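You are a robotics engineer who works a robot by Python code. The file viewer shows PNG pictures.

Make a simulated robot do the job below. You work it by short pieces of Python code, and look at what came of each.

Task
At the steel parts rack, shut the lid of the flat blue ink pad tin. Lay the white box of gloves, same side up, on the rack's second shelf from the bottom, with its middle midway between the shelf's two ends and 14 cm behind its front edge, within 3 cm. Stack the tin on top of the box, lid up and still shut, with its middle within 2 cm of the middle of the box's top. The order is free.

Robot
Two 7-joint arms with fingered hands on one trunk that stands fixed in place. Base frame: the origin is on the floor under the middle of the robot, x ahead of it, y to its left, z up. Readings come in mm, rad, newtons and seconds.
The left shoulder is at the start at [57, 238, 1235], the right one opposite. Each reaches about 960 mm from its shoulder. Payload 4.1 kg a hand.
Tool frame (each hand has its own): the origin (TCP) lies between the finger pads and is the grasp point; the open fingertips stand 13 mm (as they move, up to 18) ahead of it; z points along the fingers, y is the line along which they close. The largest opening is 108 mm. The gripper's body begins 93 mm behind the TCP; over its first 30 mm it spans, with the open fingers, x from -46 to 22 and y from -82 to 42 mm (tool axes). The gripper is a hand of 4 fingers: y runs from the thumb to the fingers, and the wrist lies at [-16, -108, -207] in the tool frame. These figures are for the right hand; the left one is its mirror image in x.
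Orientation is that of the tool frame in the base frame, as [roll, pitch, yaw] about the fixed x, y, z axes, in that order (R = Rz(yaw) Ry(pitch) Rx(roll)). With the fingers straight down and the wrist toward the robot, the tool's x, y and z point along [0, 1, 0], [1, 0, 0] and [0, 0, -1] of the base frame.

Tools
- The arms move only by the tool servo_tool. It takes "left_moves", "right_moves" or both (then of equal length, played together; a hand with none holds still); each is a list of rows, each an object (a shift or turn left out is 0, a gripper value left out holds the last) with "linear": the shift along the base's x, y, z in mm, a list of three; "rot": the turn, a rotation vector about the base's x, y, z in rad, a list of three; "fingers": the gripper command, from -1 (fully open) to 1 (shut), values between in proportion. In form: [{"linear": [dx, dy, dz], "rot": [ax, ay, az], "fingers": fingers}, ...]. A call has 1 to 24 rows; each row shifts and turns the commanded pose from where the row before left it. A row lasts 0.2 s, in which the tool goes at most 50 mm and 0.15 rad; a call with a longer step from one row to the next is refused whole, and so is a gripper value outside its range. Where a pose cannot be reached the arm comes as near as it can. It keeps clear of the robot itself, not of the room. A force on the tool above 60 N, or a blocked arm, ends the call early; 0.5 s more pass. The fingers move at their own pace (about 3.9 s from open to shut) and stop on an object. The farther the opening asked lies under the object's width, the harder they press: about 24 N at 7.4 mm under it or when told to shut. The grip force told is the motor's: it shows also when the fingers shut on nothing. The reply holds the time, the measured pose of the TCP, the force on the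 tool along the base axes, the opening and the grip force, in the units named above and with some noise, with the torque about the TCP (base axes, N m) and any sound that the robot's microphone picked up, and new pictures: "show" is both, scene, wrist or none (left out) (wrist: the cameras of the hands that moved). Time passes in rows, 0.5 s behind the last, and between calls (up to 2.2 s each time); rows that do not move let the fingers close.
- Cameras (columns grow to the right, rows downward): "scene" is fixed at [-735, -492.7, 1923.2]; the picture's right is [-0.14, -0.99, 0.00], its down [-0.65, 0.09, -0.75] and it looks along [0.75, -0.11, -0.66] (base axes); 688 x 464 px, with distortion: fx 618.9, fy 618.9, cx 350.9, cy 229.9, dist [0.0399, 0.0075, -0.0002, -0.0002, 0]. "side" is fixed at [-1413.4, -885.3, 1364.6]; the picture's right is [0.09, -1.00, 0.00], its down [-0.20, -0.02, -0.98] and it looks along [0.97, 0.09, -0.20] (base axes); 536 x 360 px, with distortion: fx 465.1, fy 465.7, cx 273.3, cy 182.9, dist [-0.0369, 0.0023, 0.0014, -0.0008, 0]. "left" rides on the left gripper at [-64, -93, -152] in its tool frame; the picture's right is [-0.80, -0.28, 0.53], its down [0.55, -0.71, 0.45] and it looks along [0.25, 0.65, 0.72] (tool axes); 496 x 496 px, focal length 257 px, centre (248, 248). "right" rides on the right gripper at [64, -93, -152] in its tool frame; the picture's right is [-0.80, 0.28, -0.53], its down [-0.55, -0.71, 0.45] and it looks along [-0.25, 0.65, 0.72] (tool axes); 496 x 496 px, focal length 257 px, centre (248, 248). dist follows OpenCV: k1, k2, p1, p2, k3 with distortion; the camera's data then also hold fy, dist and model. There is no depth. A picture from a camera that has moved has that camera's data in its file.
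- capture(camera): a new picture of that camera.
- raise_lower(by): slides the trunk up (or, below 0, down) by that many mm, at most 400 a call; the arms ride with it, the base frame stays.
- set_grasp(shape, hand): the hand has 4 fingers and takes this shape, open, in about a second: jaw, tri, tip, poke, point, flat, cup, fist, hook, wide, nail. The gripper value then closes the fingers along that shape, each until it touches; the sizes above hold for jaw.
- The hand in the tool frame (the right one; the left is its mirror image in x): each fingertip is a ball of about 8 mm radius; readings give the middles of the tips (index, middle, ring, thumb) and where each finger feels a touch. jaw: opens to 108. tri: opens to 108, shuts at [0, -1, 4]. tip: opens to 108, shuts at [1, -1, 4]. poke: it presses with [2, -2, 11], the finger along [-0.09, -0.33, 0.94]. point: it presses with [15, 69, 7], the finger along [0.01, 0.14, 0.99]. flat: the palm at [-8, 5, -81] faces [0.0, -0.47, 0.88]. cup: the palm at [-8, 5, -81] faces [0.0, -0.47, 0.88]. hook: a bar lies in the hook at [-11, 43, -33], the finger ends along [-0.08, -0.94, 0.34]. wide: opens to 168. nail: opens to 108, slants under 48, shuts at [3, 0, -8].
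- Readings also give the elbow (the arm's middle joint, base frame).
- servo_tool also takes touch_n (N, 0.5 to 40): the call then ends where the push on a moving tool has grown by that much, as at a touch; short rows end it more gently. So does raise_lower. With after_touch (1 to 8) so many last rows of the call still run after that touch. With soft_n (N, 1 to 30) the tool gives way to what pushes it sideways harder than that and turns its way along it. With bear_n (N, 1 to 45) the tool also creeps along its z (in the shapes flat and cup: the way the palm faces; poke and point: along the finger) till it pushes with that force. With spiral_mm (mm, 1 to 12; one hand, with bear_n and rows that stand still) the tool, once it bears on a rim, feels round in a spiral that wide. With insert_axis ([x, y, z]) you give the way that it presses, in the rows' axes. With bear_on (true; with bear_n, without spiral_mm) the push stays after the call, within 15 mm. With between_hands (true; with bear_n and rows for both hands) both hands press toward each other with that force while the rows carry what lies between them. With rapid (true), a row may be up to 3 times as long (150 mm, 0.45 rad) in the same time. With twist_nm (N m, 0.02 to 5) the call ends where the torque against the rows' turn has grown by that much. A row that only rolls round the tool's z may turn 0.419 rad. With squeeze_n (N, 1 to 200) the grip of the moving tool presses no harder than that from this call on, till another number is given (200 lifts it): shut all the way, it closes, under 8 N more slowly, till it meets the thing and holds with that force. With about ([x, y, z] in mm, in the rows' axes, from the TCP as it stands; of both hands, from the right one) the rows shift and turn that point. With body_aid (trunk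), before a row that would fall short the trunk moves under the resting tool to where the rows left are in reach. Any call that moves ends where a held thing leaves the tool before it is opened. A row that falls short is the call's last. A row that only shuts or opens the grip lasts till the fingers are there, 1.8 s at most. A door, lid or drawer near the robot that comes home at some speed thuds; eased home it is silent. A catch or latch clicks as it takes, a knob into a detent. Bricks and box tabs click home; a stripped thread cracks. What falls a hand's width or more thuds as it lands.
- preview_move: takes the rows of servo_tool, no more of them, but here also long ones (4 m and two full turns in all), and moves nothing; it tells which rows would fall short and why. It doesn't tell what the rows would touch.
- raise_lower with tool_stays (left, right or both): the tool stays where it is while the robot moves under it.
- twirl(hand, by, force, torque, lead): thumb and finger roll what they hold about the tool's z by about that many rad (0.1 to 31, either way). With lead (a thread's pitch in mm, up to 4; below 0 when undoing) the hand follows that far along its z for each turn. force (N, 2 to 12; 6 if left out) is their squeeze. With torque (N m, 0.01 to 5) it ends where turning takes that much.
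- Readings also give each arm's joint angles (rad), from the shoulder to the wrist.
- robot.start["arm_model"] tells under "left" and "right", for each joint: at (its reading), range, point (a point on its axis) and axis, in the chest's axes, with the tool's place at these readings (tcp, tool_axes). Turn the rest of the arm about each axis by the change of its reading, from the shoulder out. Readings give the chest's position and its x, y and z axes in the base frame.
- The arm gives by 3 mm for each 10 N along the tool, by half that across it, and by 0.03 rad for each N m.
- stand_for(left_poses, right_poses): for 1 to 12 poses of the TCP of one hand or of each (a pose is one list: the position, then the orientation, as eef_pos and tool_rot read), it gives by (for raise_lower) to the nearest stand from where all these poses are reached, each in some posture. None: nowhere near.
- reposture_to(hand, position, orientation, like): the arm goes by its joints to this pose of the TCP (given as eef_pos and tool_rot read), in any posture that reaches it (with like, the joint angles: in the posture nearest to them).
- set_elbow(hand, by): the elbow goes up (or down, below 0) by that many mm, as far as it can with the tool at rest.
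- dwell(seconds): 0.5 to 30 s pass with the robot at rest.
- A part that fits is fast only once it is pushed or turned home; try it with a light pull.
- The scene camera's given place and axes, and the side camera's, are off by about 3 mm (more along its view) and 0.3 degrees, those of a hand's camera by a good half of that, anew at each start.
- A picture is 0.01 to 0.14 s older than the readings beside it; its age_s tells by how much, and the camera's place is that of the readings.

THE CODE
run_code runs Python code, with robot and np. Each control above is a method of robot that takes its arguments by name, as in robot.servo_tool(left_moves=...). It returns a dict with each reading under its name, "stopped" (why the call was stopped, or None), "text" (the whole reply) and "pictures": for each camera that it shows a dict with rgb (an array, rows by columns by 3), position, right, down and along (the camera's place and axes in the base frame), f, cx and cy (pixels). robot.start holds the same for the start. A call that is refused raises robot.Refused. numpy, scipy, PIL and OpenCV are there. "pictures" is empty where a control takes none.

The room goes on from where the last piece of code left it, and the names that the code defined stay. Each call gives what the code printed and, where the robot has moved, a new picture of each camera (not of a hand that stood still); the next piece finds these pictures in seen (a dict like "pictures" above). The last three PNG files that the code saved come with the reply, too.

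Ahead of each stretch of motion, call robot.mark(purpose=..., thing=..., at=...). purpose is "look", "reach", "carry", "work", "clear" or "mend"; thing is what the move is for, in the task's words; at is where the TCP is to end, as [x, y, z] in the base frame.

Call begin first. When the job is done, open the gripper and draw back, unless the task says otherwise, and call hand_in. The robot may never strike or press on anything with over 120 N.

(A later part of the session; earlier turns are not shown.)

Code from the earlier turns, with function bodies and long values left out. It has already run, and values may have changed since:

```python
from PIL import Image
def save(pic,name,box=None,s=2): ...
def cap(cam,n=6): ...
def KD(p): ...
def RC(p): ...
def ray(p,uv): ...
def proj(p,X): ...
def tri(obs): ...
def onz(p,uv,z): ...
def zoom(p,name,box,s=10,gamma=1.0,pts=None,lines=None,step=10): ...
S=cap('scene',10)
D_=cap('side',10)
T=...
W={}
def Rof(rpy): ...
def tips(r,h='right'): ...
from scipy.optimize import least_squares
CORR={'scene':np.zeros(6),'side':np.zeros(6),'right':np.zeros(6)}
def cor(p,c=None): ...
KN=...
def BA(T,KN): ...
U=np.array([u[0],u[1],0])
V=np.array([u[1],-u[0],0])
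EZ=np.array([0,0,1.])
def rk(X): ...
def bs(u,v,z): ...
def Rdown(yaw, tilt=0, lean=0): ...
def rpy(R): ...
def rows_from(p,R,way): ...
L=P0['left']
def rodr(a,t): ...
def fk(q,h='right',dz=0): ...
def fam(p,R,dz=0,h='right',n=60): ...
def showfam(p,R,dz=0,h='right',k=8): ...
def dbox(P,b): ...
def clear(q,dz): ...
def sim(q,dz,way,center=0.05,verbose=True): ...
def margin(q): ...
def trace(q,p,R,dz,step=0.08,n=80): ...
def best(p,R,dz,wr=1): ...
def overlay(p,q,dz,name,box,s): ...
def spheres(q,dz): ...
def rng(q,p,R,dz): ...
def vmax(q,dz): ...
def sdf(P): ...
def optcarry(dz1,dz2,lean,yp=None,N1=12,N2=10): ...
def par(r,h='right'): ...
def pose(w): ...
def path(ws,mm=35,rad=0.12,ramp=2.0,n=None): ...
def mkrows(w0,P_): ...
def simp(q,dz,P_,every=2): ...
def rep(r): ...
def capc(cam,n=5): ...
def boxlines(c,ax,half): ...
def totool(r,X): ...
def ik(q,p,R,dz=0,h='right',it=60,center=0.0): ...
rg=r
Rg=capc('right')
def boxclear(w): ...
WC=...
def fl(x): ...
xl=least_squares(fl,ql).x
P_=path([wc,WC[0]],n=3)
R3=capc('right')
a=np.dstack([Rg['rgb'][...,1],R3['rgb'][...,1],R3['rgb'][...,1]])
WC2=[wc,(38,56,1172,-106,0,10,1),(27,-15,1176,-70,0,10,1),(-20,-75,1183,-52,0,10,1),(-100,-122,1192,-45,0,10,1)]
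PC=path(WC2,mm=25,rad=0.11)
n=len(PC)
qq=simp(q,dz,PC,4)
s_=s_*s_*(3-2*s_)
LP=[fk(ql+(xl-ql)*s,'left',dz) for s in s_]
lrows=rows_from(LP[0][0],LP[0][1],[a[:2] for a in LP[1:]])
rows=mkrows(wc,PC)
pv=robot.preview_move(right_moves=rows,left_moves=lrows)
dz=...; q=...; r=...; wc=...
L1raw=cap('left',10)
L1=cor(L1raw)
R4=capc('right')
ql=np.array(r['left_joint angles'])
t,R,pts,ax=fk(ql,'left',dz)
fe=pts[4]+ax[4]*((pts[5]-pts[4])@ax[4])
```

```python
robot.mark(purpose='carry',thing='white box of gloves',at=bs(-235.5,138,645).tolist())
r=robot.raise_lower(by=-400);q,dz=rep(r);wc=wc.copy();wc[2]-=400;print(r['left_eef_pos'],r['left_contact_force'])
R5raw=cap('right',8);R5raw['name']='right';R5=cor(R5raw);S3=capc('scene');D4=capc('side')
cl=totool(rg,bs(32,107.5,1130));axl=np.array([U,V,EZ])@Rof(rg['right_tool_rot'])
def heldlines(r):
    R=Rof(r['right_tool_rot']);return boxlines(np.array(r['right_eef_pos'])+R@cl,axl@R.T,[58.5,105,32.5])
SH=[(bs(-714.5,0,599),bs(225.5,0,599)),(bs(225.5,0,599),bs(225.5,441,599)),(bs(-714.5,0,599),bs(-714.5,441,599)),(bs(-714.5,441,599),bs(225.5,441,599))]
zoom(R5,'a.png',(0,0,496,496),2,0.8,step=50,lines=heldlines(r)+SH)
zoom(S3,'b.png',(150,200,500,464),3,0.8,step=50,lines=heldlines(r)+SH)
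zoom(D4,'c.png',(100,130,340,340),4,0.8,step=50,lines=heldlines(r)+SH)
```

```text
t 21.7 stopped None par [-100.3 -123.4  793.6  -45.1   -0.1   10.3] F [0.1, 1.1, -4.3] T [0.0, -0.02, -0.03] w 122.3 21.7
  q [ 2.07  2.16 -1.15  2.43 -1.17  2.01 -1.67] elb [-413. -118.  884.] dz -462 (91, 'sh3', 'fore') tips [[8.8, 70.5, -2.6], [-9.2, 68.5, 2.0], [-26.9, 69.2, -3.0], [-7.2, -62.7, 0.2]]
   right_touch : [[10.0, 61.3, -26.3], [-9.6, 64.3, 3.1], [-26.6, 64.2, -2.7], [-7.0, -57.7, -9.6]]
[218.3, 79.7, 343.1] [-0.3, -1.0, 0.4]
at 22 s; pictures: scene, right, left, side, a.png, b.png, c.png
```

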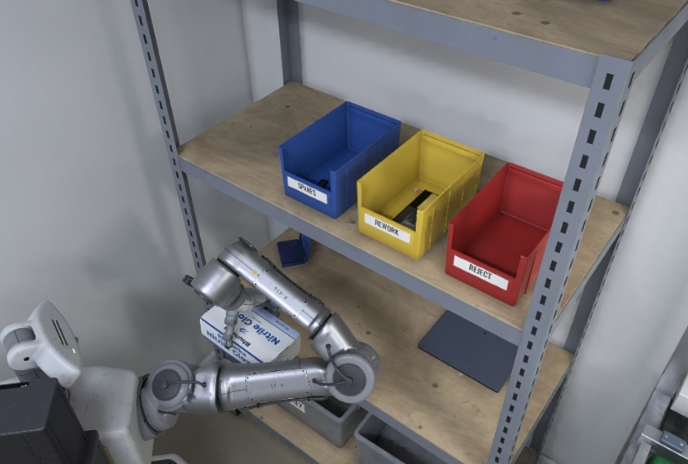

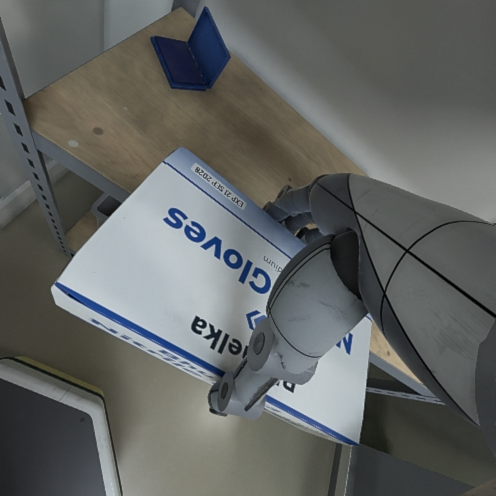

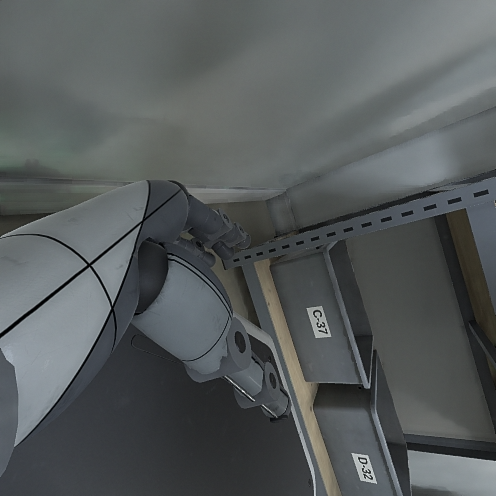

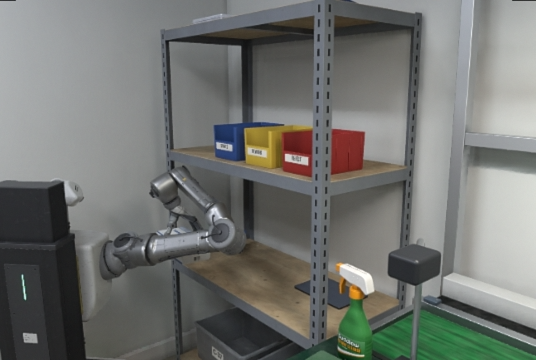

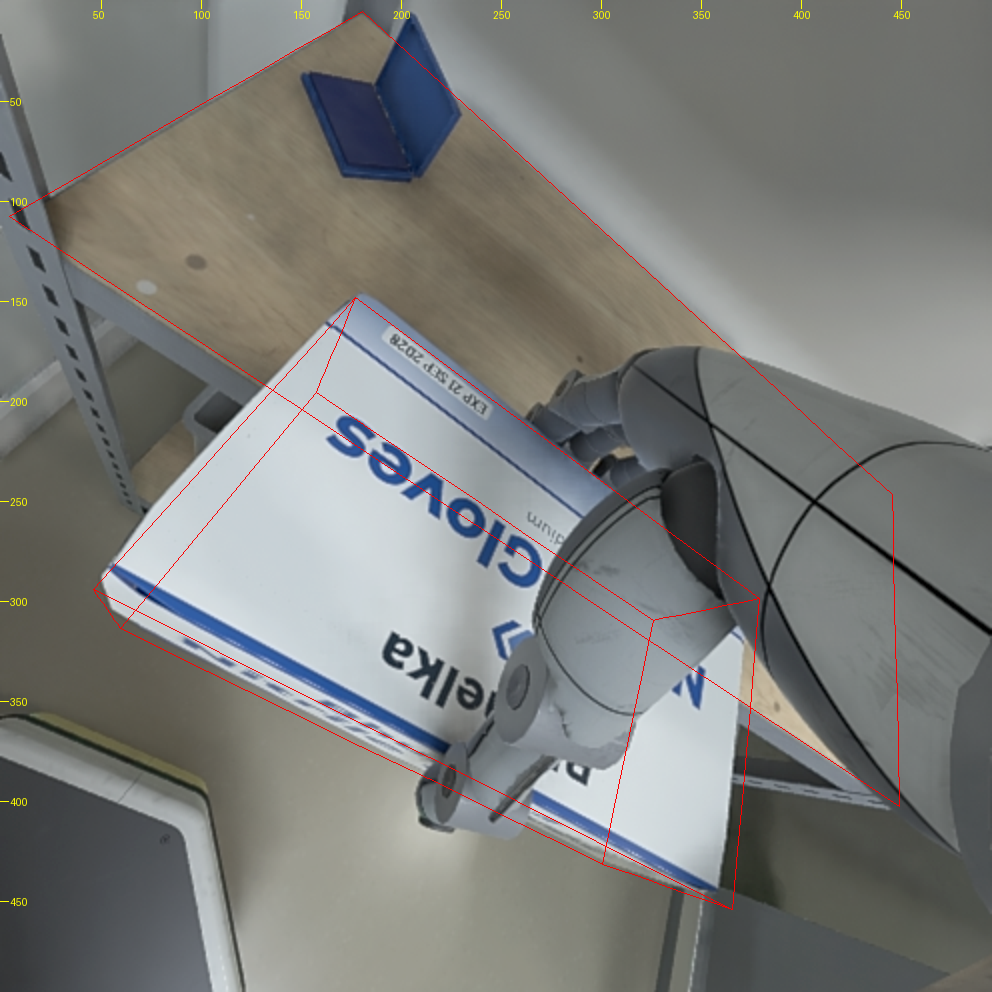

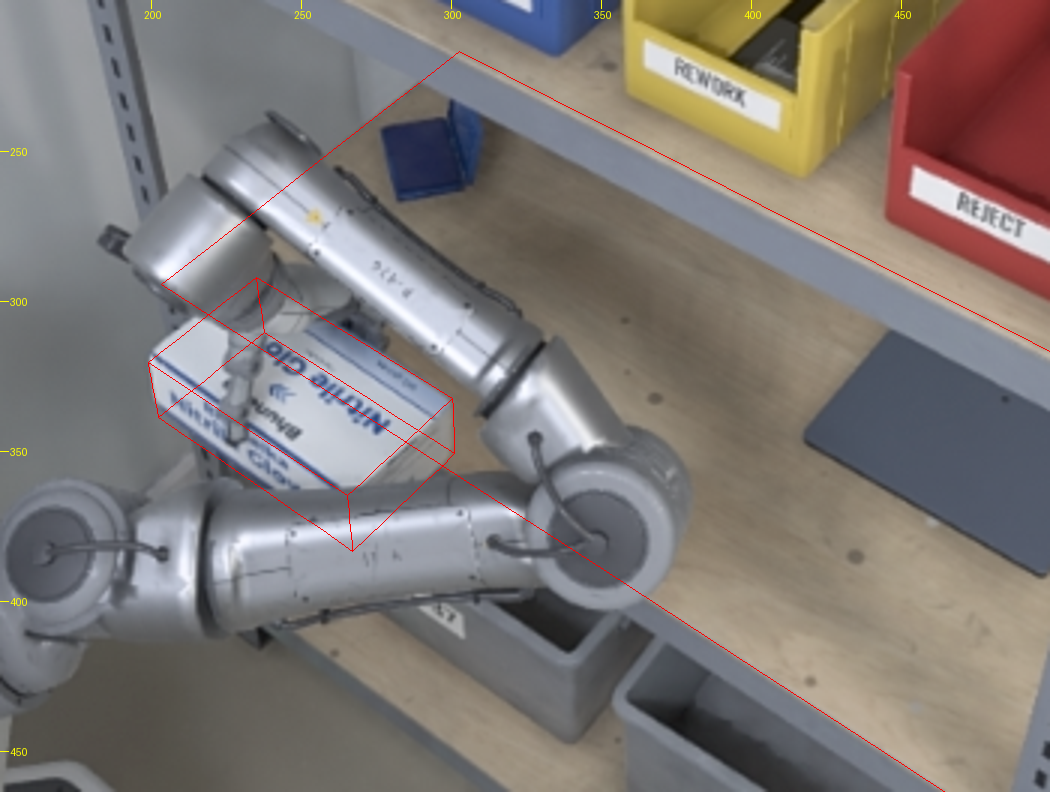

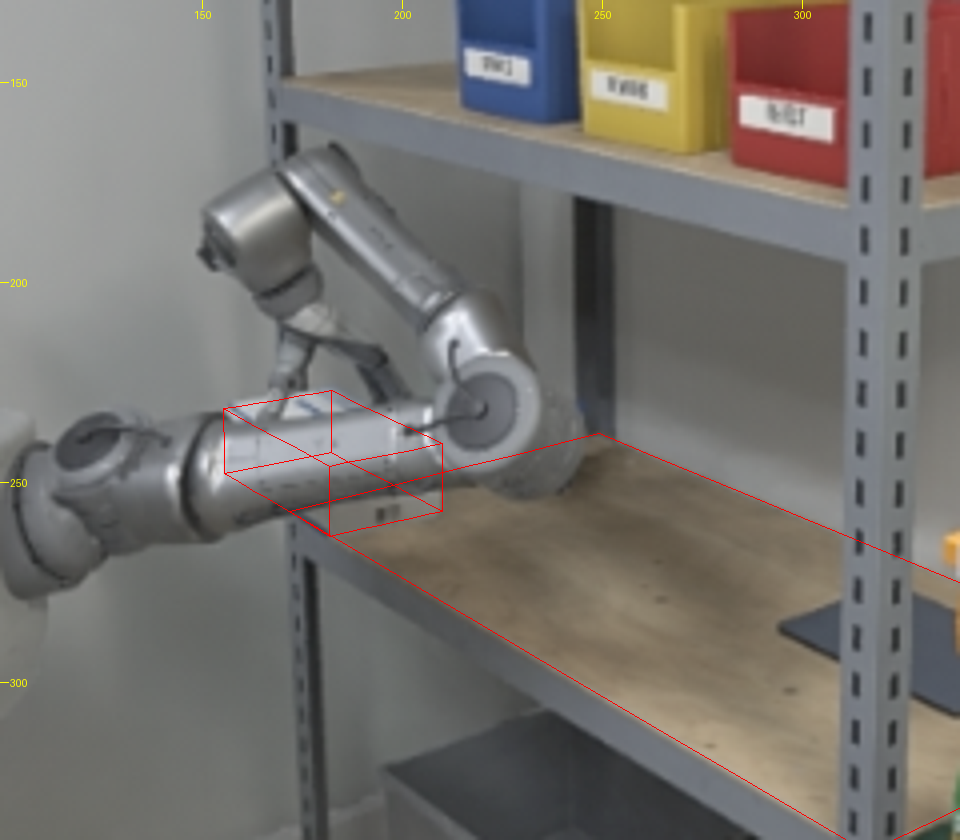

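```python
WD=[wc,(-135,-35,735,-45.1,0,9,1),(-215,112,680,-45.1,0,8,1),(-235,138,655,-45.1,0,8,1)]
PD=path(WD,mm=32);simp(q,dz,PD,3);rows=mkrows(wc,PD);pv=robot.preview_move(right_moves=rows);print(pv['text'])
if 'every row' in pv['text']:
    r=robot.servo_tool(right_moves=rows);q,dz=rep(r);wc=PD[-1]
    if r['stopped'] is None:
        r=robot.servo_tool(right_moves=[{'linear':[0,0,-3]}]*6,touch_n=3);q,dz=rep(r)
        print('box centre',rk(np.array(r['right_eef_pos'])+Rof(r['right_tool_rot'])@cl))
```

```text
0 [-102.  -116.3  787.6  -45.     0.     9.9    1. ] [ 2.07  2.18 -1.18  2.44 -1.2   1.98 -1.71] [-418. -125.  881.] (89, 'sh3', 'fore') 
3 [-127.5  -51.9  743.9  -45.1    0.     9.2    1. ] [ 2.01  2.37 -1.38  2.39 -1.45  1.81 -1.99] [-450. -174.  846.] (63, 'sh3', 'fore') 
6 [-163.7   23.8  713.5  -45.1    0.     8.5    1. ] [ 1.97  2.44 -1.56  2.23 -1.62  1.64 -2.23] [-461. -198.  832.] (64, 'sh3', 'fore') 
9 [-205.9   98.1  687.7  -45.1    0.     8.     1. ] [ 1.95  2.45 -1.71  2.01 -1.7   1.47 -2.44] [-461. -197.  830.] (92, 'sh3', 'fore') 
12 [-235.   138.   655.   -45.1    0.     8.     1. ] [ 1.96  2.44 -1.83  1.88 -1.73  1.34 -2.54] [-460. -194.  827.] (108, 'sh2', 'wrist') 
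every row is in reach
right fingertips at the last pose, as now bent (base frame): [[374.0, -698.0, 649.0], [360.0, -709.0, 644.0], [348.0, -723.0, 649.0], [269.0, -616.0, 665.0]]
t 25.0 stopped None par [-236.   134.7  657.   -45.1   -0.1    8.3] F [0.3, -0.9, -3.4] T [0.04, -0.03, 0.01] w 121.6 21.8
  q [ 1.81  2.43 -1.76  1.89 -1.67  1.27 -2.54] elb [-458. -201.  854.] dz -462 (111, 'sh2', 'wrist') tips [[9.1, 69.4, -2.6], [-9.2, 68.5, 2.0], [-26.9, 69.2, -3.0], [-8.2, -63.2, 0.5]]
   right_touch : [[10.4, 60.2, -25.8], [-8.6, 63.7, 3.0], [-28.1, 63.4, -2.5], [-7.1, -57.7, -10.0]]
   right joints allow a turn about the tool's z of : [1.571, -0.349]
t 26.4 stopped stopped in row 5 (right hand): the force on the tool changed by as much as was asked; the commanded pose now lies on the row's line, as far along as the tool got par [-237.6  136.4  648.3  -45.1   -0.3    8. ] F [-0.2, 0.0, -4.3] T [-0.11, 0.01, 0.0] w 121.6 21.9
  q [ 1.8   2.42 -1.78  1.89 -1.69  1.24 -2.52] elb [-456. -202.  850.] dz -462 (103, 'sh2', 'wrist') tips [[9.1, 69.4, -2.6], [-9.2, 68.5, 2.0], [-26.9, 69.2, -3.0], [-8.2, -63.2, 0.5]]
   right_touch : [[9.9, 59.4, -25.6], [-8.7, 65.0, 1.5], [-27.1, 64.7, -3.1], [-7.3, -58.0, -10.0]]
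   right joints allow a turn about the tool's z of : [1.571, -0.349]
   stopped in row 5 (right hand) : the force on the tool changed by as much as was asked; the commanded pose now lies on the row's line, as far along as the tool got
box centre [-247.2   138.26  634.29]
at 26 s; pictures: scene, right, side
```

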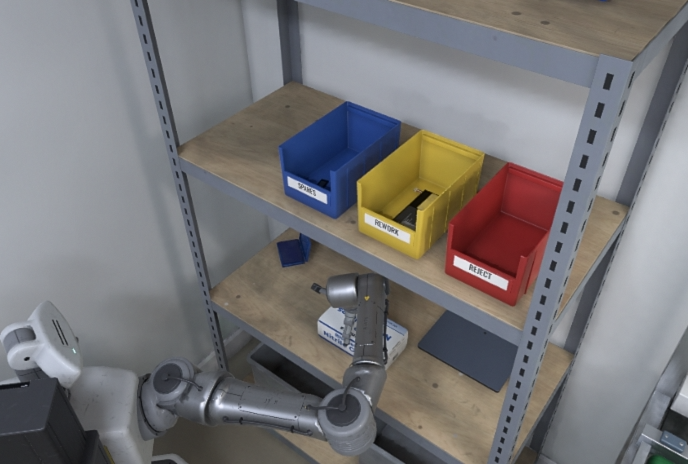

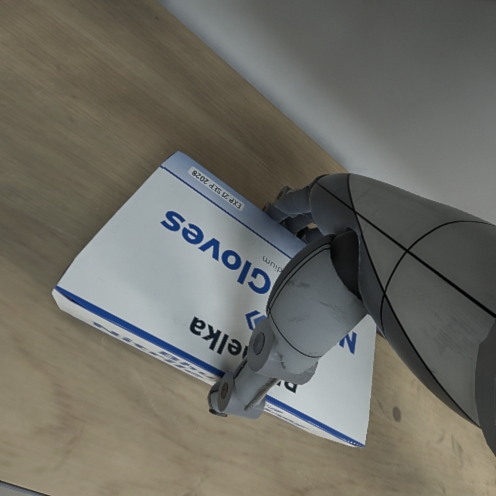

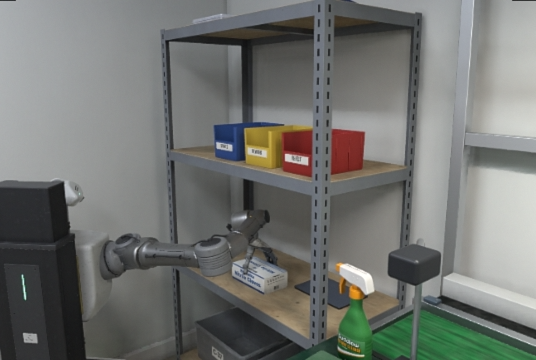

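```python
zoom(R5,'a.png',(140,0,240,100),10,0.5)
```

```text
at 26 s; pictures: a.png
```

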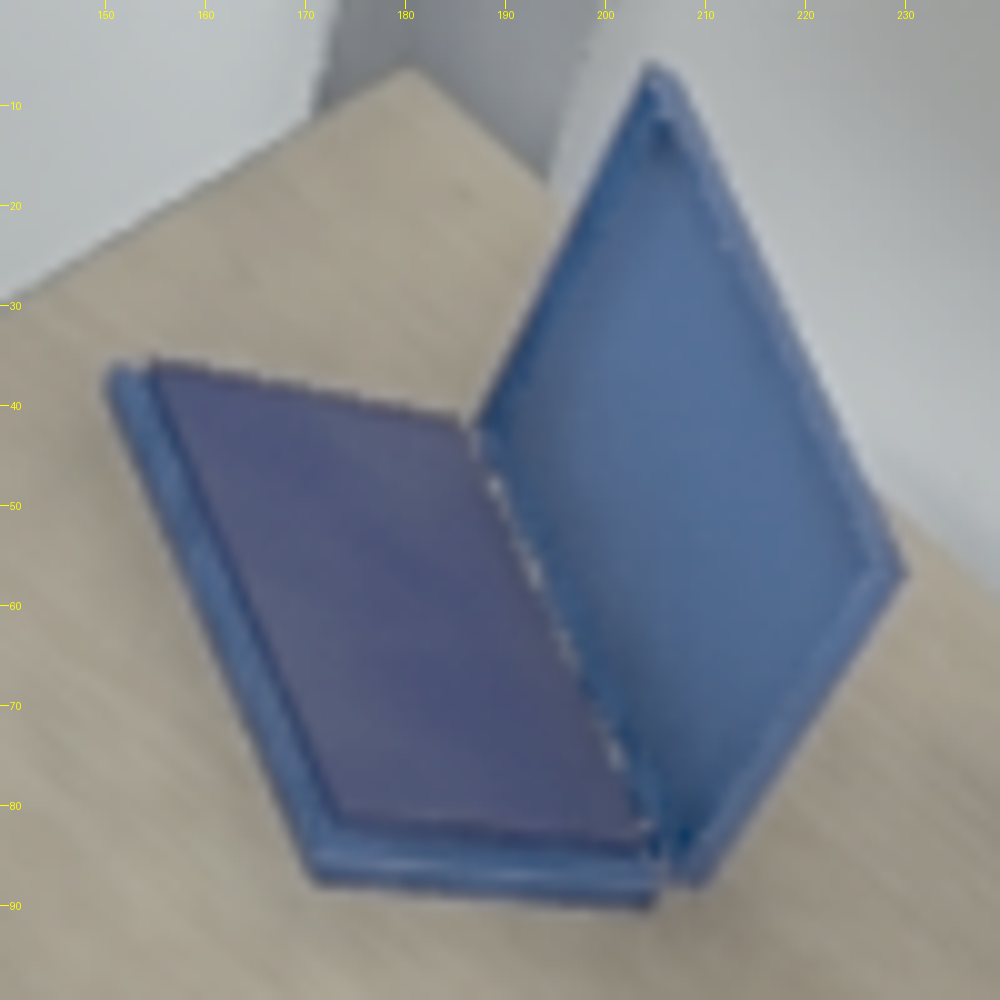

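```python
T['knot1']+=[(R5raw,(97.3,130.3)),(L1raw,(299.4,266.8))]
T['tin NL bot']+=[(R5raw,(170.8,88.2)),(L1raw,(316.3,261))]
T['tin NR bot']+=[(R5raw,(205,90.6)),(L1raw,(323,268.5))]
T['lid near top']+=[(R5raw,(230.3,56.7)),(L1raw,(347.6,266.9))]
T['sh2 BL']=[(D_,(248.8,238)),(R5raw,(180.4,5.8))]
T['spot']=[(S,(225.7,303.4)),(R5raw,(72.5,142.7))]
BA(T,KN)
for k in ['knot1','spot','knot2','tin NL bot','tin NR bot','lid near top','sh2 BL','sh3 FL post','sh3 FR post','sh3 BR']:
    X,e=tri([(cor(p),uv) for p,uv in T[k]]);W[k]=X;print(k,X,rk(X),e)
Sc,Dc,R5,L1=cor(S),cor(D_),cor(R5raw),cor(L1raw)
def tinmodel(x):
    cx,cy,yaw,Ln,Wd,hb,hl,ang,z0=x;a=np.radians(yaw)
    A=np.array([np.cos(a),np.sin(a),0]);B=np.array([-np.sin(a),np.cos(a),0]);c=np.array([cx,cy,z0])
    H=c-B*Wd/2+EZ*hb;t=np.radians(ang);e1=B*np.cos(t)+EZ*np.sin(t);e2=-B*np.sin(t)+EZ*np.cos(t)
    base=lambda i,j,k:c+A*Ln/2*i+B*Wd/2*j+EZ*hb*k
    lid=lambda i,j,k:H+A*Ln/2*i+e1*Wd*j+e2*hl*k
    return base,lid,boxlines(c+EZ*hb/2,[A,B,EZ],[Ln/2,Wd/2,hb/2])+boxlines(H+e1*Wd/2+e2*hl/2,[A,e1,e2],[Ln/2,Wd/2,hl/2])
def ft(x):
    b,l,_=tinmodel(x)
    ob=[(R5,b(-1,1,0),(170.8,88.2)),(R5,b(-1,-1,0),(205,90.6)),(R5,b(1,1,0),(149.8,39.5)),(R5,b(1,1,1),(150.8,35.8)),(R5,l(-1,1,1),(230.3,56.7)),(R5,l(1,1,0),(204.2,5.5)),(R5,l(1,1,1),(207,6.5)),(R5,l(-1,0,1),(210.3,88.2)),(R5,l(-1,0,0),(205.8,86.3)),
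        (L1,b(-1,1,0),(316.3,261)),(L1,b(-1,-1,0),(323,268.5)),(L1,l(-1,1,0),(347.6,266.7)),
        (Sc,b(-1,1,0),(282,266.7)),(Sc,b(-1,-1,0),(304.3,263)),(Sc,b(1,1,1),(276.3,242.2)),(Sc,l(-1,1,1),(310.7,243.3)),(Sc,l(-1,0,1),(307.3,261.3)),
        (Dc,b(-1,1,0),(225.2,253)),(Dc,b(-1,-1,0),(240.2,252.8))]
    return np.r_[np.concatenate([proj(p,X)[0]-uv for p,X,uv in ob]),(x[8]-599.5)/1]
s=least_squares(ft,[685,-492,5,105,70,8,6,105,599]);xt=s.x;print(xt,s.cost,rk([xt[0],xt[1],600]))
zoom(R5,'a.png',(140,0,240,100),10,0.5,lines=tinmodel(xt)[2]);zoom(L1,'b.png',(290,220,370,290),10,0.6,lines=tinmodel(xt)[2])
```

```text
scene [ 0.92  1.86 -1.17] [-1.98 -1.57 -1.66]
side [ 0.35  0.56 -0.06] [ 0.63 -0.31 -2.71]
right [ 0.79 -0.42  0.08] [0.56 1.03 0.54]
left [-1.51 -1.31  0.54] [ 0.95 -1.28 -0.62]
cost 10.682504695151767
knot1 [ 524.14 -330.69  599.59] [138.15  52.44 599.59] [array([0., 0.]), array([-0.1,  0.1]), array([ 0.1, -0.1]), array([ 0.1, -0.1])]
spot [ 500.09 -296.84  600.53] [145.    11.48 600.53] [array([-0.,  0.]), array([ 0., -0.])]
knot2 [ 338.79 -683.4   599.85] [-242.03  171.64  599.85] [array([ 0.1, -0.1]), array([-0.1,  0. ])]
tin NL bot [ 625.56 -464.37  600.12] [115.72 218.72 600.12] [array([0.1, 0.3]), array([-0. , -0.2]), array([0.3, 0.2]), array([-0.1, -0.3])]
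tin NR bot [ 635.68 -533.66  598.74] [ 74.02 274.98 598.74] [array([ 0.3, -0.2]), array([-0.1,  0. ]), array([-0.4,  0.2]), array([0.1, 0.1])]
lid near top [ 636.12 -554.47  676.71] [ 59.64 290.04 676.71] [array([0.1, 0.3]), array([-0. ,  0.1]), array([-0. , -0.4]), array([ 0.2, -0.2])]
sh2 BL [ 857.15 -542.36  598.67] [224.83 437.39 598.67] [array([ 0., -0.]), array([-0. ,  0.1])]
sh3 FL post [ 527.56 -252.08 1093.91] [ 196.04   -0.86 1093.91] [array([-0.4,  0.3]), array([ 0.2, -0.1]), array([0.2, 0. ])]
sh3 FR post [ -95.87 -870.77 1097.38] [-682.28   -2.22 1097.38] [array([-0.1,  0.1]), array([ 0.1, -0. ])]
sh3 BR [  173.26 -1189.71  1097.6 ] [-716.55  413.68 1097.6 ] [array([-0.4,  0.2]), array([ 0.2, -0.1])]
[ 683.87 -492.73    6.96  107.48   70.46    8.67    7.76  101.46  599.61] 3.2866557745412774 [137.05 279.96 600.  ]
at 26 s; pictures: a.png, b.png
```

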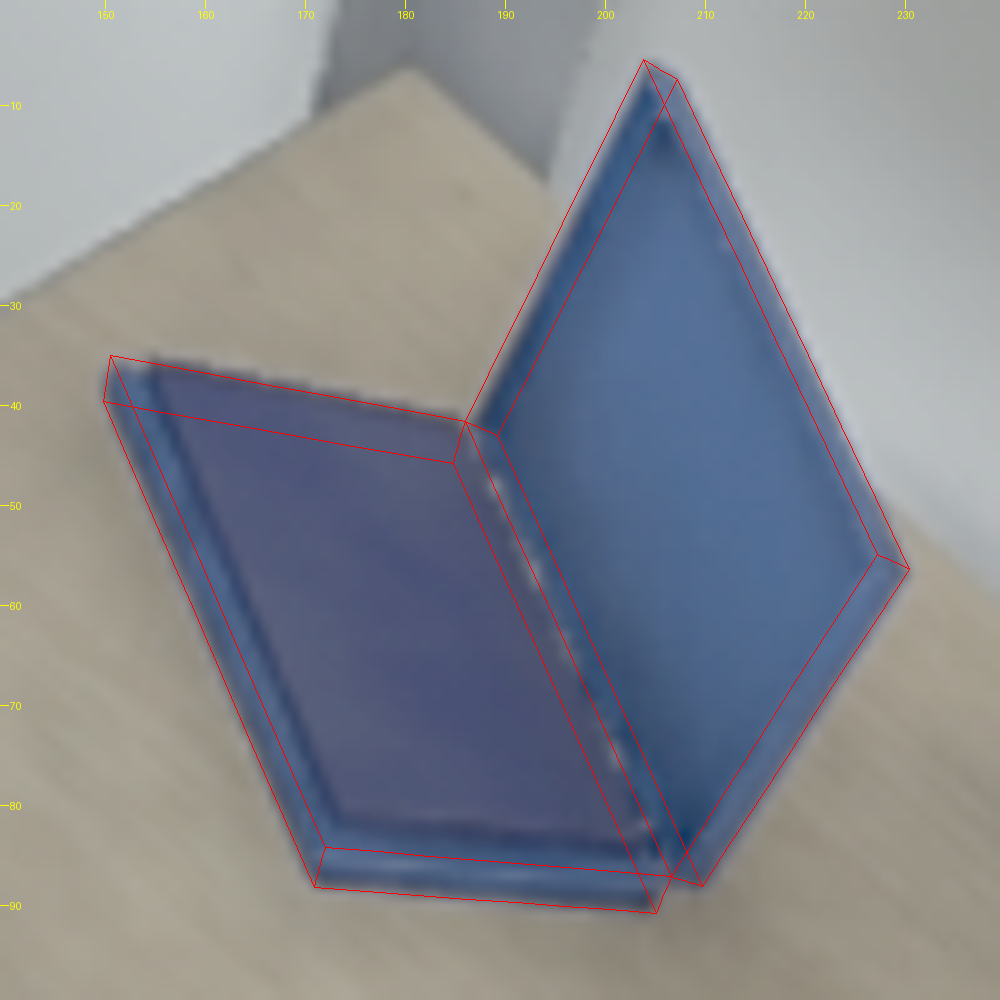

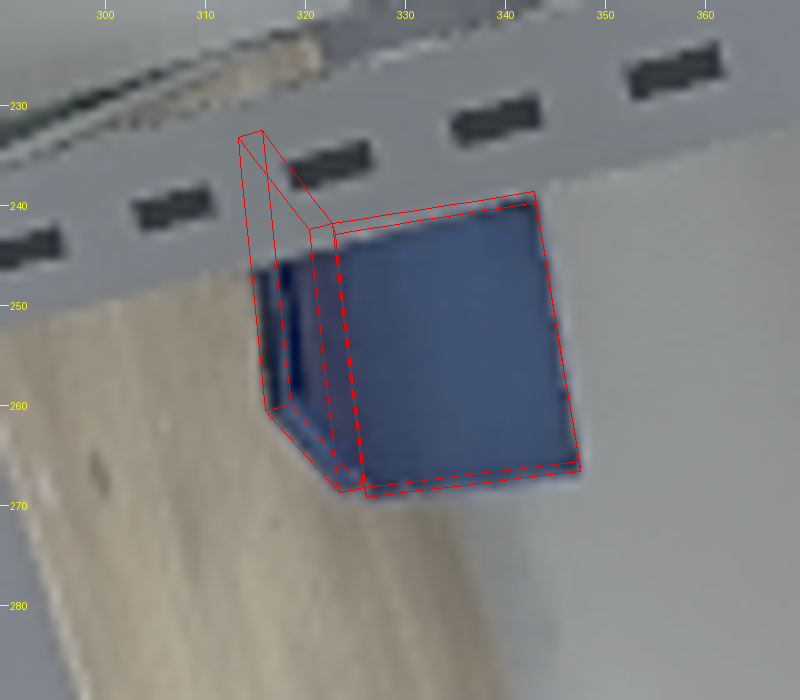

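```python
def tw(a,b,z,tilt=0,lean=0,f=0,x=None):
    x=xt if x is None else x;t=np.radians(x[2]);P=np.array([x[0],x[1],0])+a*np.array([np.cos(t),np.sin(t),0])+b*np.array([-np.sin(t),np.cos(t),0])
    return np.r_[rk(P)[:2],z,x[2]-90,tilt,lean,f]
gv=lambda o:1-2*o/168
wc=np.array([-235,138,647,-45.1,0,8,1.])
wrel=np.array([-235,138,645,-45.1,0,8,gv(142)])
WT=[wrel,(-230,140,692,-47,0,8,gv(142)),(-120,200,715,-62,0,8,gv(105)),tw(-70,-36,695,0,8,gv(72)),tw(0,-33,675,0,8,gv(70))]
PT=path(WT,mm=32);qq=simp(q,dz,PT,2);print(len(PT))
qq=simp(qq,dz,[tw(0,b,z,0,8) for b,z in [(0,676),(22,676),(48,662),(62,637)]]+[tw(5,0,640,3,0),tw(5,0,617,3,0),tw(5,0,700,3,0)],1)
print(robot.preview_move(right_moves=mkrows(wc,np.vstack([wrel,PT,tw(0,62,637,0,8),tw(5,0,617,3,0),tw(5,0,700,3,0)])))['text'])
```

```text
0 [-234.9  138.   652.9  -45.2    0.     8.    -0.7] [ 1.8   2.42 -1.77  1.88 -1.68  1.25 -2.53] [-458. -199.  853.] (106, 'sh2', 'wrist') 
2 [-218.6  146.2  700.3  -49.1    0.     8.    -0.7] [ 1.8   2.35 -1.65  1.85 -1.66  1.39 -2.44] [-448. -177.  866.] (78, 'sh3', 'fore') 
4 [-164.8  177.   712.1  -56.4    0.     8.    -0.4] [ 1.79  2.17 -1.62  1.79 -1.7   1.46 -2.2 ] [-413. -120.  888.] (61, 'sh3', 'fore') 
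6 [-108.2  205.   714.9  -63.6    0.     8.    -0.2] [ 1.78  1.98 -1.62  1.7  -1.73  1.52 -1.99] [-366.  -69.  906.] (54, 'sh3', 'fore') 
8 [-48.6 225.6 711.1 -72.4   0.    8.   -0.1] [ 1.77  1.79 -1.63  1.61 -1.75  1.59 -1.76] [-310.  -25.  918.] (55, 'sh3', 'fore') 
10 [ 11.2 244.8 703.4 -80.2   0.    8.    0.1] [ 1.76  1.61 -1.64  1.47 -1.74  1.64 -1.59] [-247.    9.  923.] (61, 'sh3', 'fore') 
12 [ 68.1 270.  693.1 -83.    0.    8.    0.1] [ 1.73  1.43 -1.64  1.29 -1.73  1.63 -1.54] [-183.   31.  921.] (68, 'sh3', 'elbow') 
14 [111.  301.2 677.5 -83.    0.    8.    0.2] [ 1.69  1.28 -1.64  1.08 -1.73  1.59 -1.6 ] [-129.   44.  909.] (80, 'sh3', 'elbow') 
15 [116.8 306.  675.  -83.    0.    8.    0.2] [ 1.69  1.26 -1.64  1.05 -1.73  1.58 -1.61] [-121.   45.  907.] (82, 'sh3', 'elbow') 
16
0 [137. 280. 676. -83.   0.   8.   0.] [ 1.71  1.25 -1.64  1.12 -1.73  1.62 -1.53] [-116.   44.  911.] (78, 'sh3', 'elbow') 
1 [150.6 262.6 676.  -83.    0.    8.    0. ] [ 1.72  1.24 -1.64  1.17 -1.72  1.64 -1.47] [-111.   44.  913.] (76, 'sh3', 'elbow') 
2 [166.5 242.1 662.  -83.    0.    8.    0. ] [ 1.71  1.22 -1.64  1.22 -1.72  1.64 -1.39] [-104.   45.  910.] (79, 'sh3', 'elbow') 
3 [175.1 231.  637.  -83.    0.    8.    0. ] [ 1.68  1.2  -1.64  1.26 -1.72  1.62 -1.33] [-99.  47. 902.] (72, 'postL', 'wr') 
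4 [141. 283. 640. -83.   3.   0.   0.] [ 1.68  1.24 -1.69  1.25 -1.86  1.56 -1.35] [-112.   47.  903.] (86, 'sh3', 'elbow') 
5 [141. 283. 617. -83.   3.   0.   0.] [ 1.65  1.23 -1.69  1.25 -1.86  1.53 -1.32] [-110.   49.  894.] (67, 'sh2', 'wrist') 
6 [141. 283. 700. -83.   3.   0.   0.] [ 1.77  1.25 -1.67  1.2  -1.84  1.64 -1.43] [-113.   39.  926.] (63, 'sh3', 'elbow') 
every row is in reach
right fingertips at the last pose, as now bent (base frame): [[704.0, -561.0, 704.0], [687.0, -562.0, 699.0], [669.0, -564.0, 703.0], [672.0, -431.0, 701.0]]
at 26 s; pictures: scene, side
```

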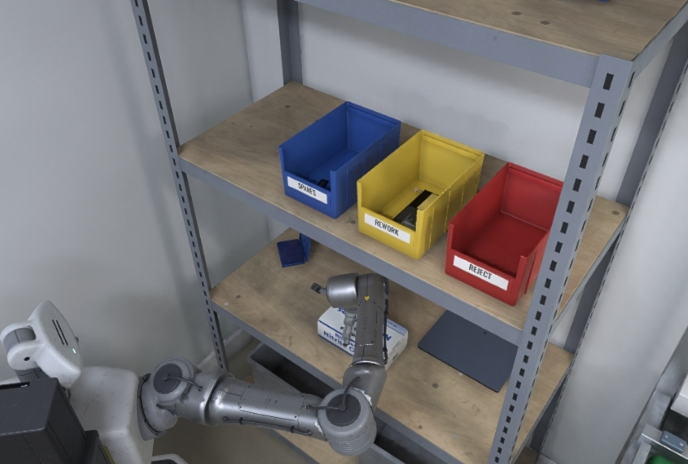

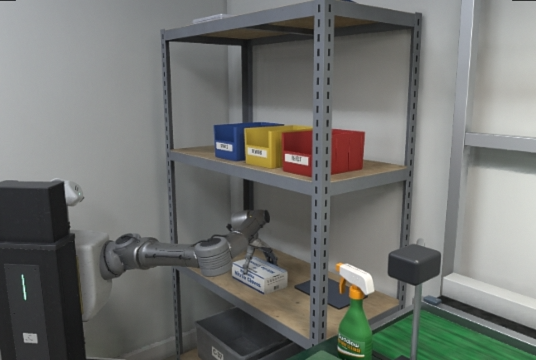

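```python
robot.mark(purpose='clear',thing='white box of gloves',at=bs(-230,140,692).tolist())
r=robot.servo_tool(right_moves=[{'linear':[0,0,-2.5]},{'fingers':gv(144)}]);q,dz=rep(r)
if r['stopped'] is None and r['right_grip_width']>136:
    wc=np.r_[par(r)[:3],-45.1,0,8,gv(144)]
    WT=[wc,(-233,139,692,-46,0,8,gv(144))]+WT[2:]
    PT=path(WT,mm=32)
    robot.mark(purpose='reach',thing='lid of the ink pad tin',at=pose(WT[-1])[0].tolist())
    r=robot.servo_tool(right_moves=mkrows(wc,PT));q,dz=rep(r);wc=PT[-1];print(wc)
    def tf(X,x=None):
        x=xt if x is None else x;t=np.radians(x[2]);d=np.array(X)-[x[0],x[1],0]
        return d@np.array([[np.cos(t),-np.sin(t),0],[np.sin(t),np.cos(t),0],[0,0,1]])
    print(tf(tips(r)))
    R6raw=cap('right',8);R6raw['name']='right';R6=cor(R6raw);S4=capc('scene');D5=capc('side')
    zoom(R6,'a.png',(60,120,400,460),3,0.55,lines=tinmodel(xt)[2],step=20)
    BL=boxlines(bs(-244.5,140,632),[V,U,EZ],[58.5,105,32.5])
    zoom(S4,'b.png',(290,270,440,390),7,0.9,lines=BL)
```

```text
t 28.3 stopped None par [-236.5  136.   644.2  -45.1   -0.1    8.2] F [0.0, 0.5, 0.3] T [-0.02, -0.01, 0.03] w 145.4 0.0
  q [ 1.8   2.42 -1.79  1.89 -1.68  1.23 -2.52] elb [-459. -201.  853.] dz -462 (100, 'sh2', 'wrist') tips [[8.1, 79.3, -9.5], [-10.2, 79.6, -8.1], [-27.1, 80.7, -12.4], [-8.4, -76.6, -4.7]]
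   right joints allow a turn about the tool's z of : [1.571, -0.349]
t 32.8 stopped None par [114.4 307.2 674.2 -82.9  -0.2   8.1] F [-0.3, 0.1, -0.5] T [-0.01, -0.01, -0.02] w 71.5 0.1
  q [ 1.68  1.27 -1.62  1.04 -1.74  1.59 -1.62] elb [-126.   47.  905.] dz -461 (82, 'sh3', 'elbow') tips [[7.7, 42.1, 5.0], [-9.8, 42.4, 4.2], [-28.6, 43.8, 0.1], [-4.7, -42.6, 2.9]]
   right joints allow a turn about the tool's z of : [0.873, -1.222]
[116.77 306.   675.   -83.04   0.     8.     0.17]
[[  6.69 -76.37 663.32]
 [-10.8  -76.82 664.14]
 [-29.58 -78.83 668.08]
 [ -5.87   7.17 677.32]]
at 33 s; pictures: scene, right, side, a.png, b.png
```

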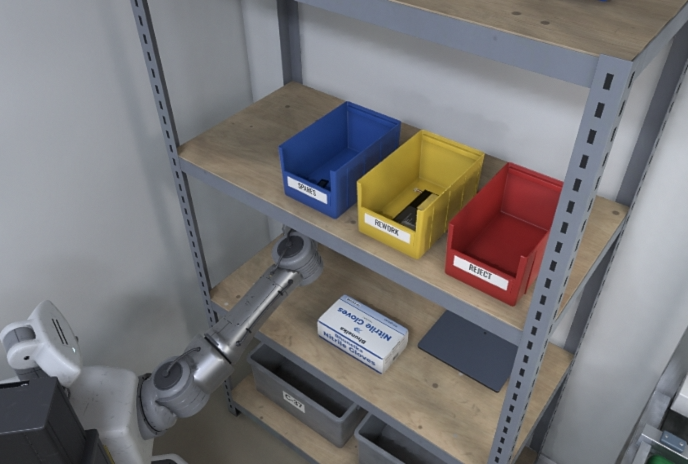

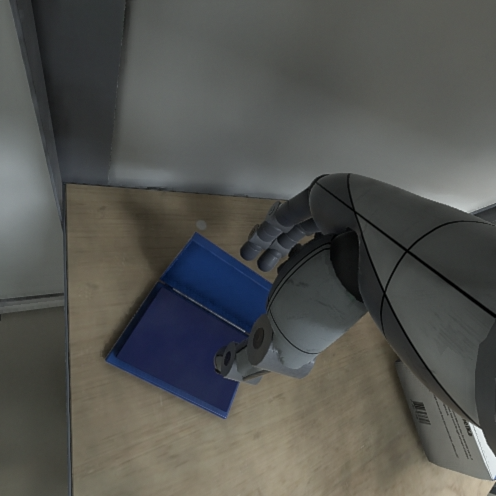

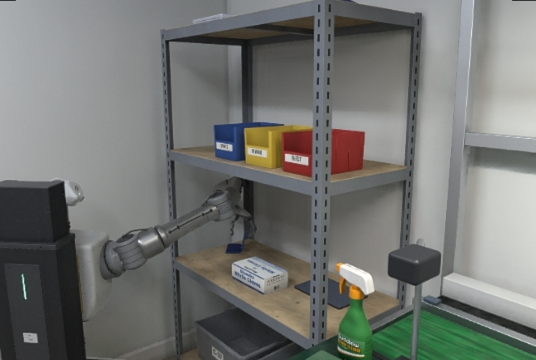

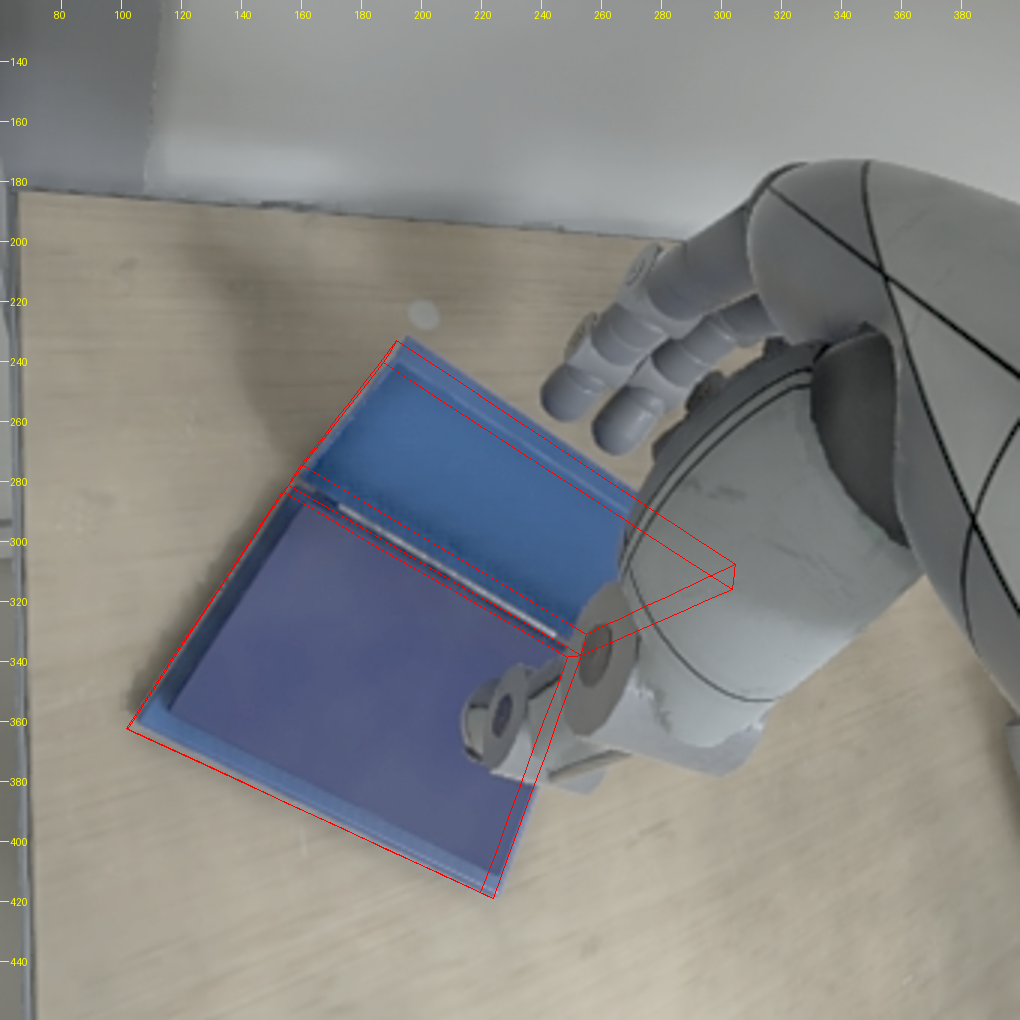

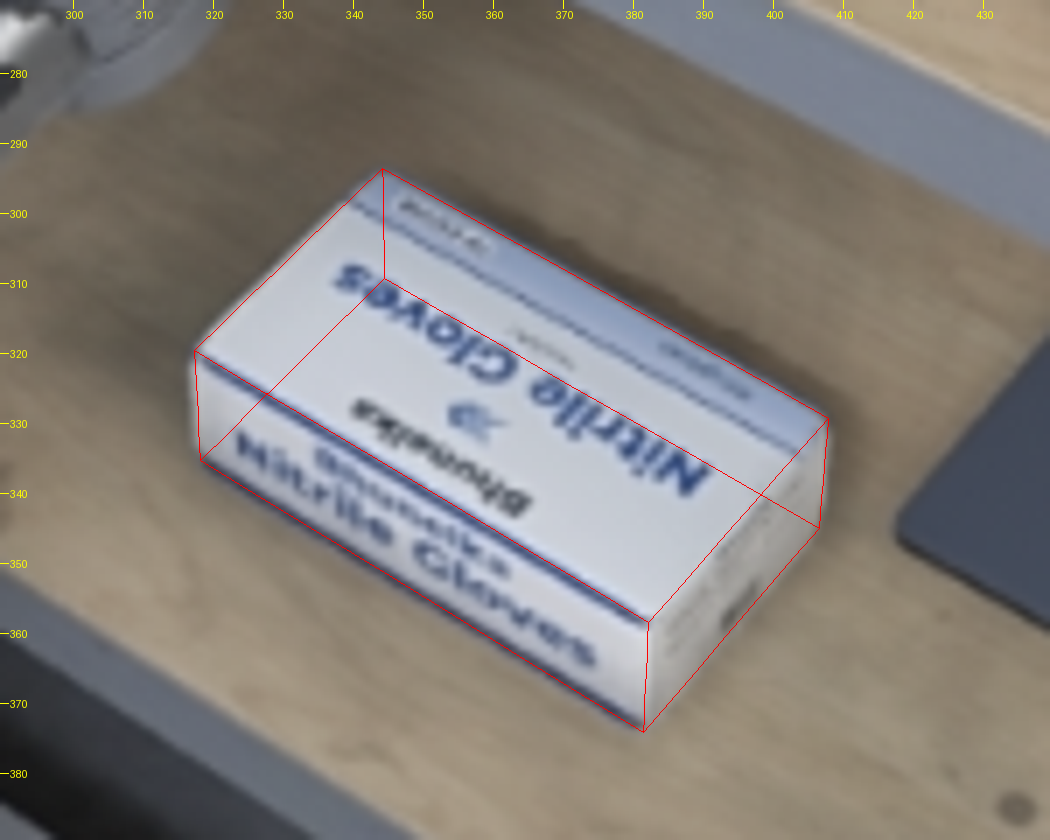

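```python
def ft2(x):
    b,l,_=tinmodel(x)
    ob=[(R6,b(1,1,0.3),(104.5,360)),(R6,b(-1,1,1),(226,418.5)),(R6,l(1,1,1),(195,231.5)),(R6,b(1,-1,1),(157.5,279))]
    return np.r_[ft(x),np.concatenate([proj(p,X)[0]-uv for p,X,uv in ob])]
s=least_squares(ft2,xt);xt=s.x;print(xt,s.cost)
def arc(th,rho=54,off=15):
    t=np.radians(th);return tw(2,-xt[4]/2+rho*np.cos(t)-off*np.sin(t)+42,xt[8]+xt[5]+rho*np.sin(t)+off*np.cos(t)+10.5,0,8,gv(70))
WL=[wc]+[arc(t) for t in (95,80,65,50,35,20,7)]
PL=path(WL,mm=8);print(len(PL))
robot.mark(purpose='work',thing='lid of the ink pad tin',at=pose(arc(0))[0].tolist())
r=robot.servo_tool(right_moves=mkrows(wc,PL));q,dz=rep(r);wc=PL[-1];print(tf(tips(r)))
R7=capc('right');x_=xt.copy();x_[7]=0
zoom(R7,'a.png',(60,120,400,460),3,0.55,lines=tinmodel(x_)[2],step=20)
zoom(capc('side'),'b.png',(200,205,270,265),14,0.55,lines=tinmodel(x_)[2])
```

```text
[ 683.45 -493.82    6.38  107.52   70.19    9.77    8.11  100.92  599.73] 8.284321670202408
16
t 36.3 stopped None par [175.4 235.8 644.7 -83.4  -0.2   8.1] F [0.0, 0.0, 0.6] T [-0.05, 0.0, 0.0] w 71.5 0.1
  q [ 1.67  1.2  -1.61  1.24 -1.74  1.64 -1.36] elb [-99.  46. 902.] dz -461 (78, 'postL', 'wr') tips [[7.7, 42.1, 5.0], [-9.8, 42.4, 4.2], [-28.6, 43.8, 0.1], [-4.7, -42.6, 2.9]]
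   right joints allow a turn about the tool's z of : [1.047, -1.396]
   heard : thud
[[ 10.89  18.49 633.83]
 [ -6.61  18.02 634.63]
 [-25.39  15.99 638.55]
 [ -1.78 102.01 647.81]]
at 36 s; pictures: scene, right, side, a.png, b.png
```

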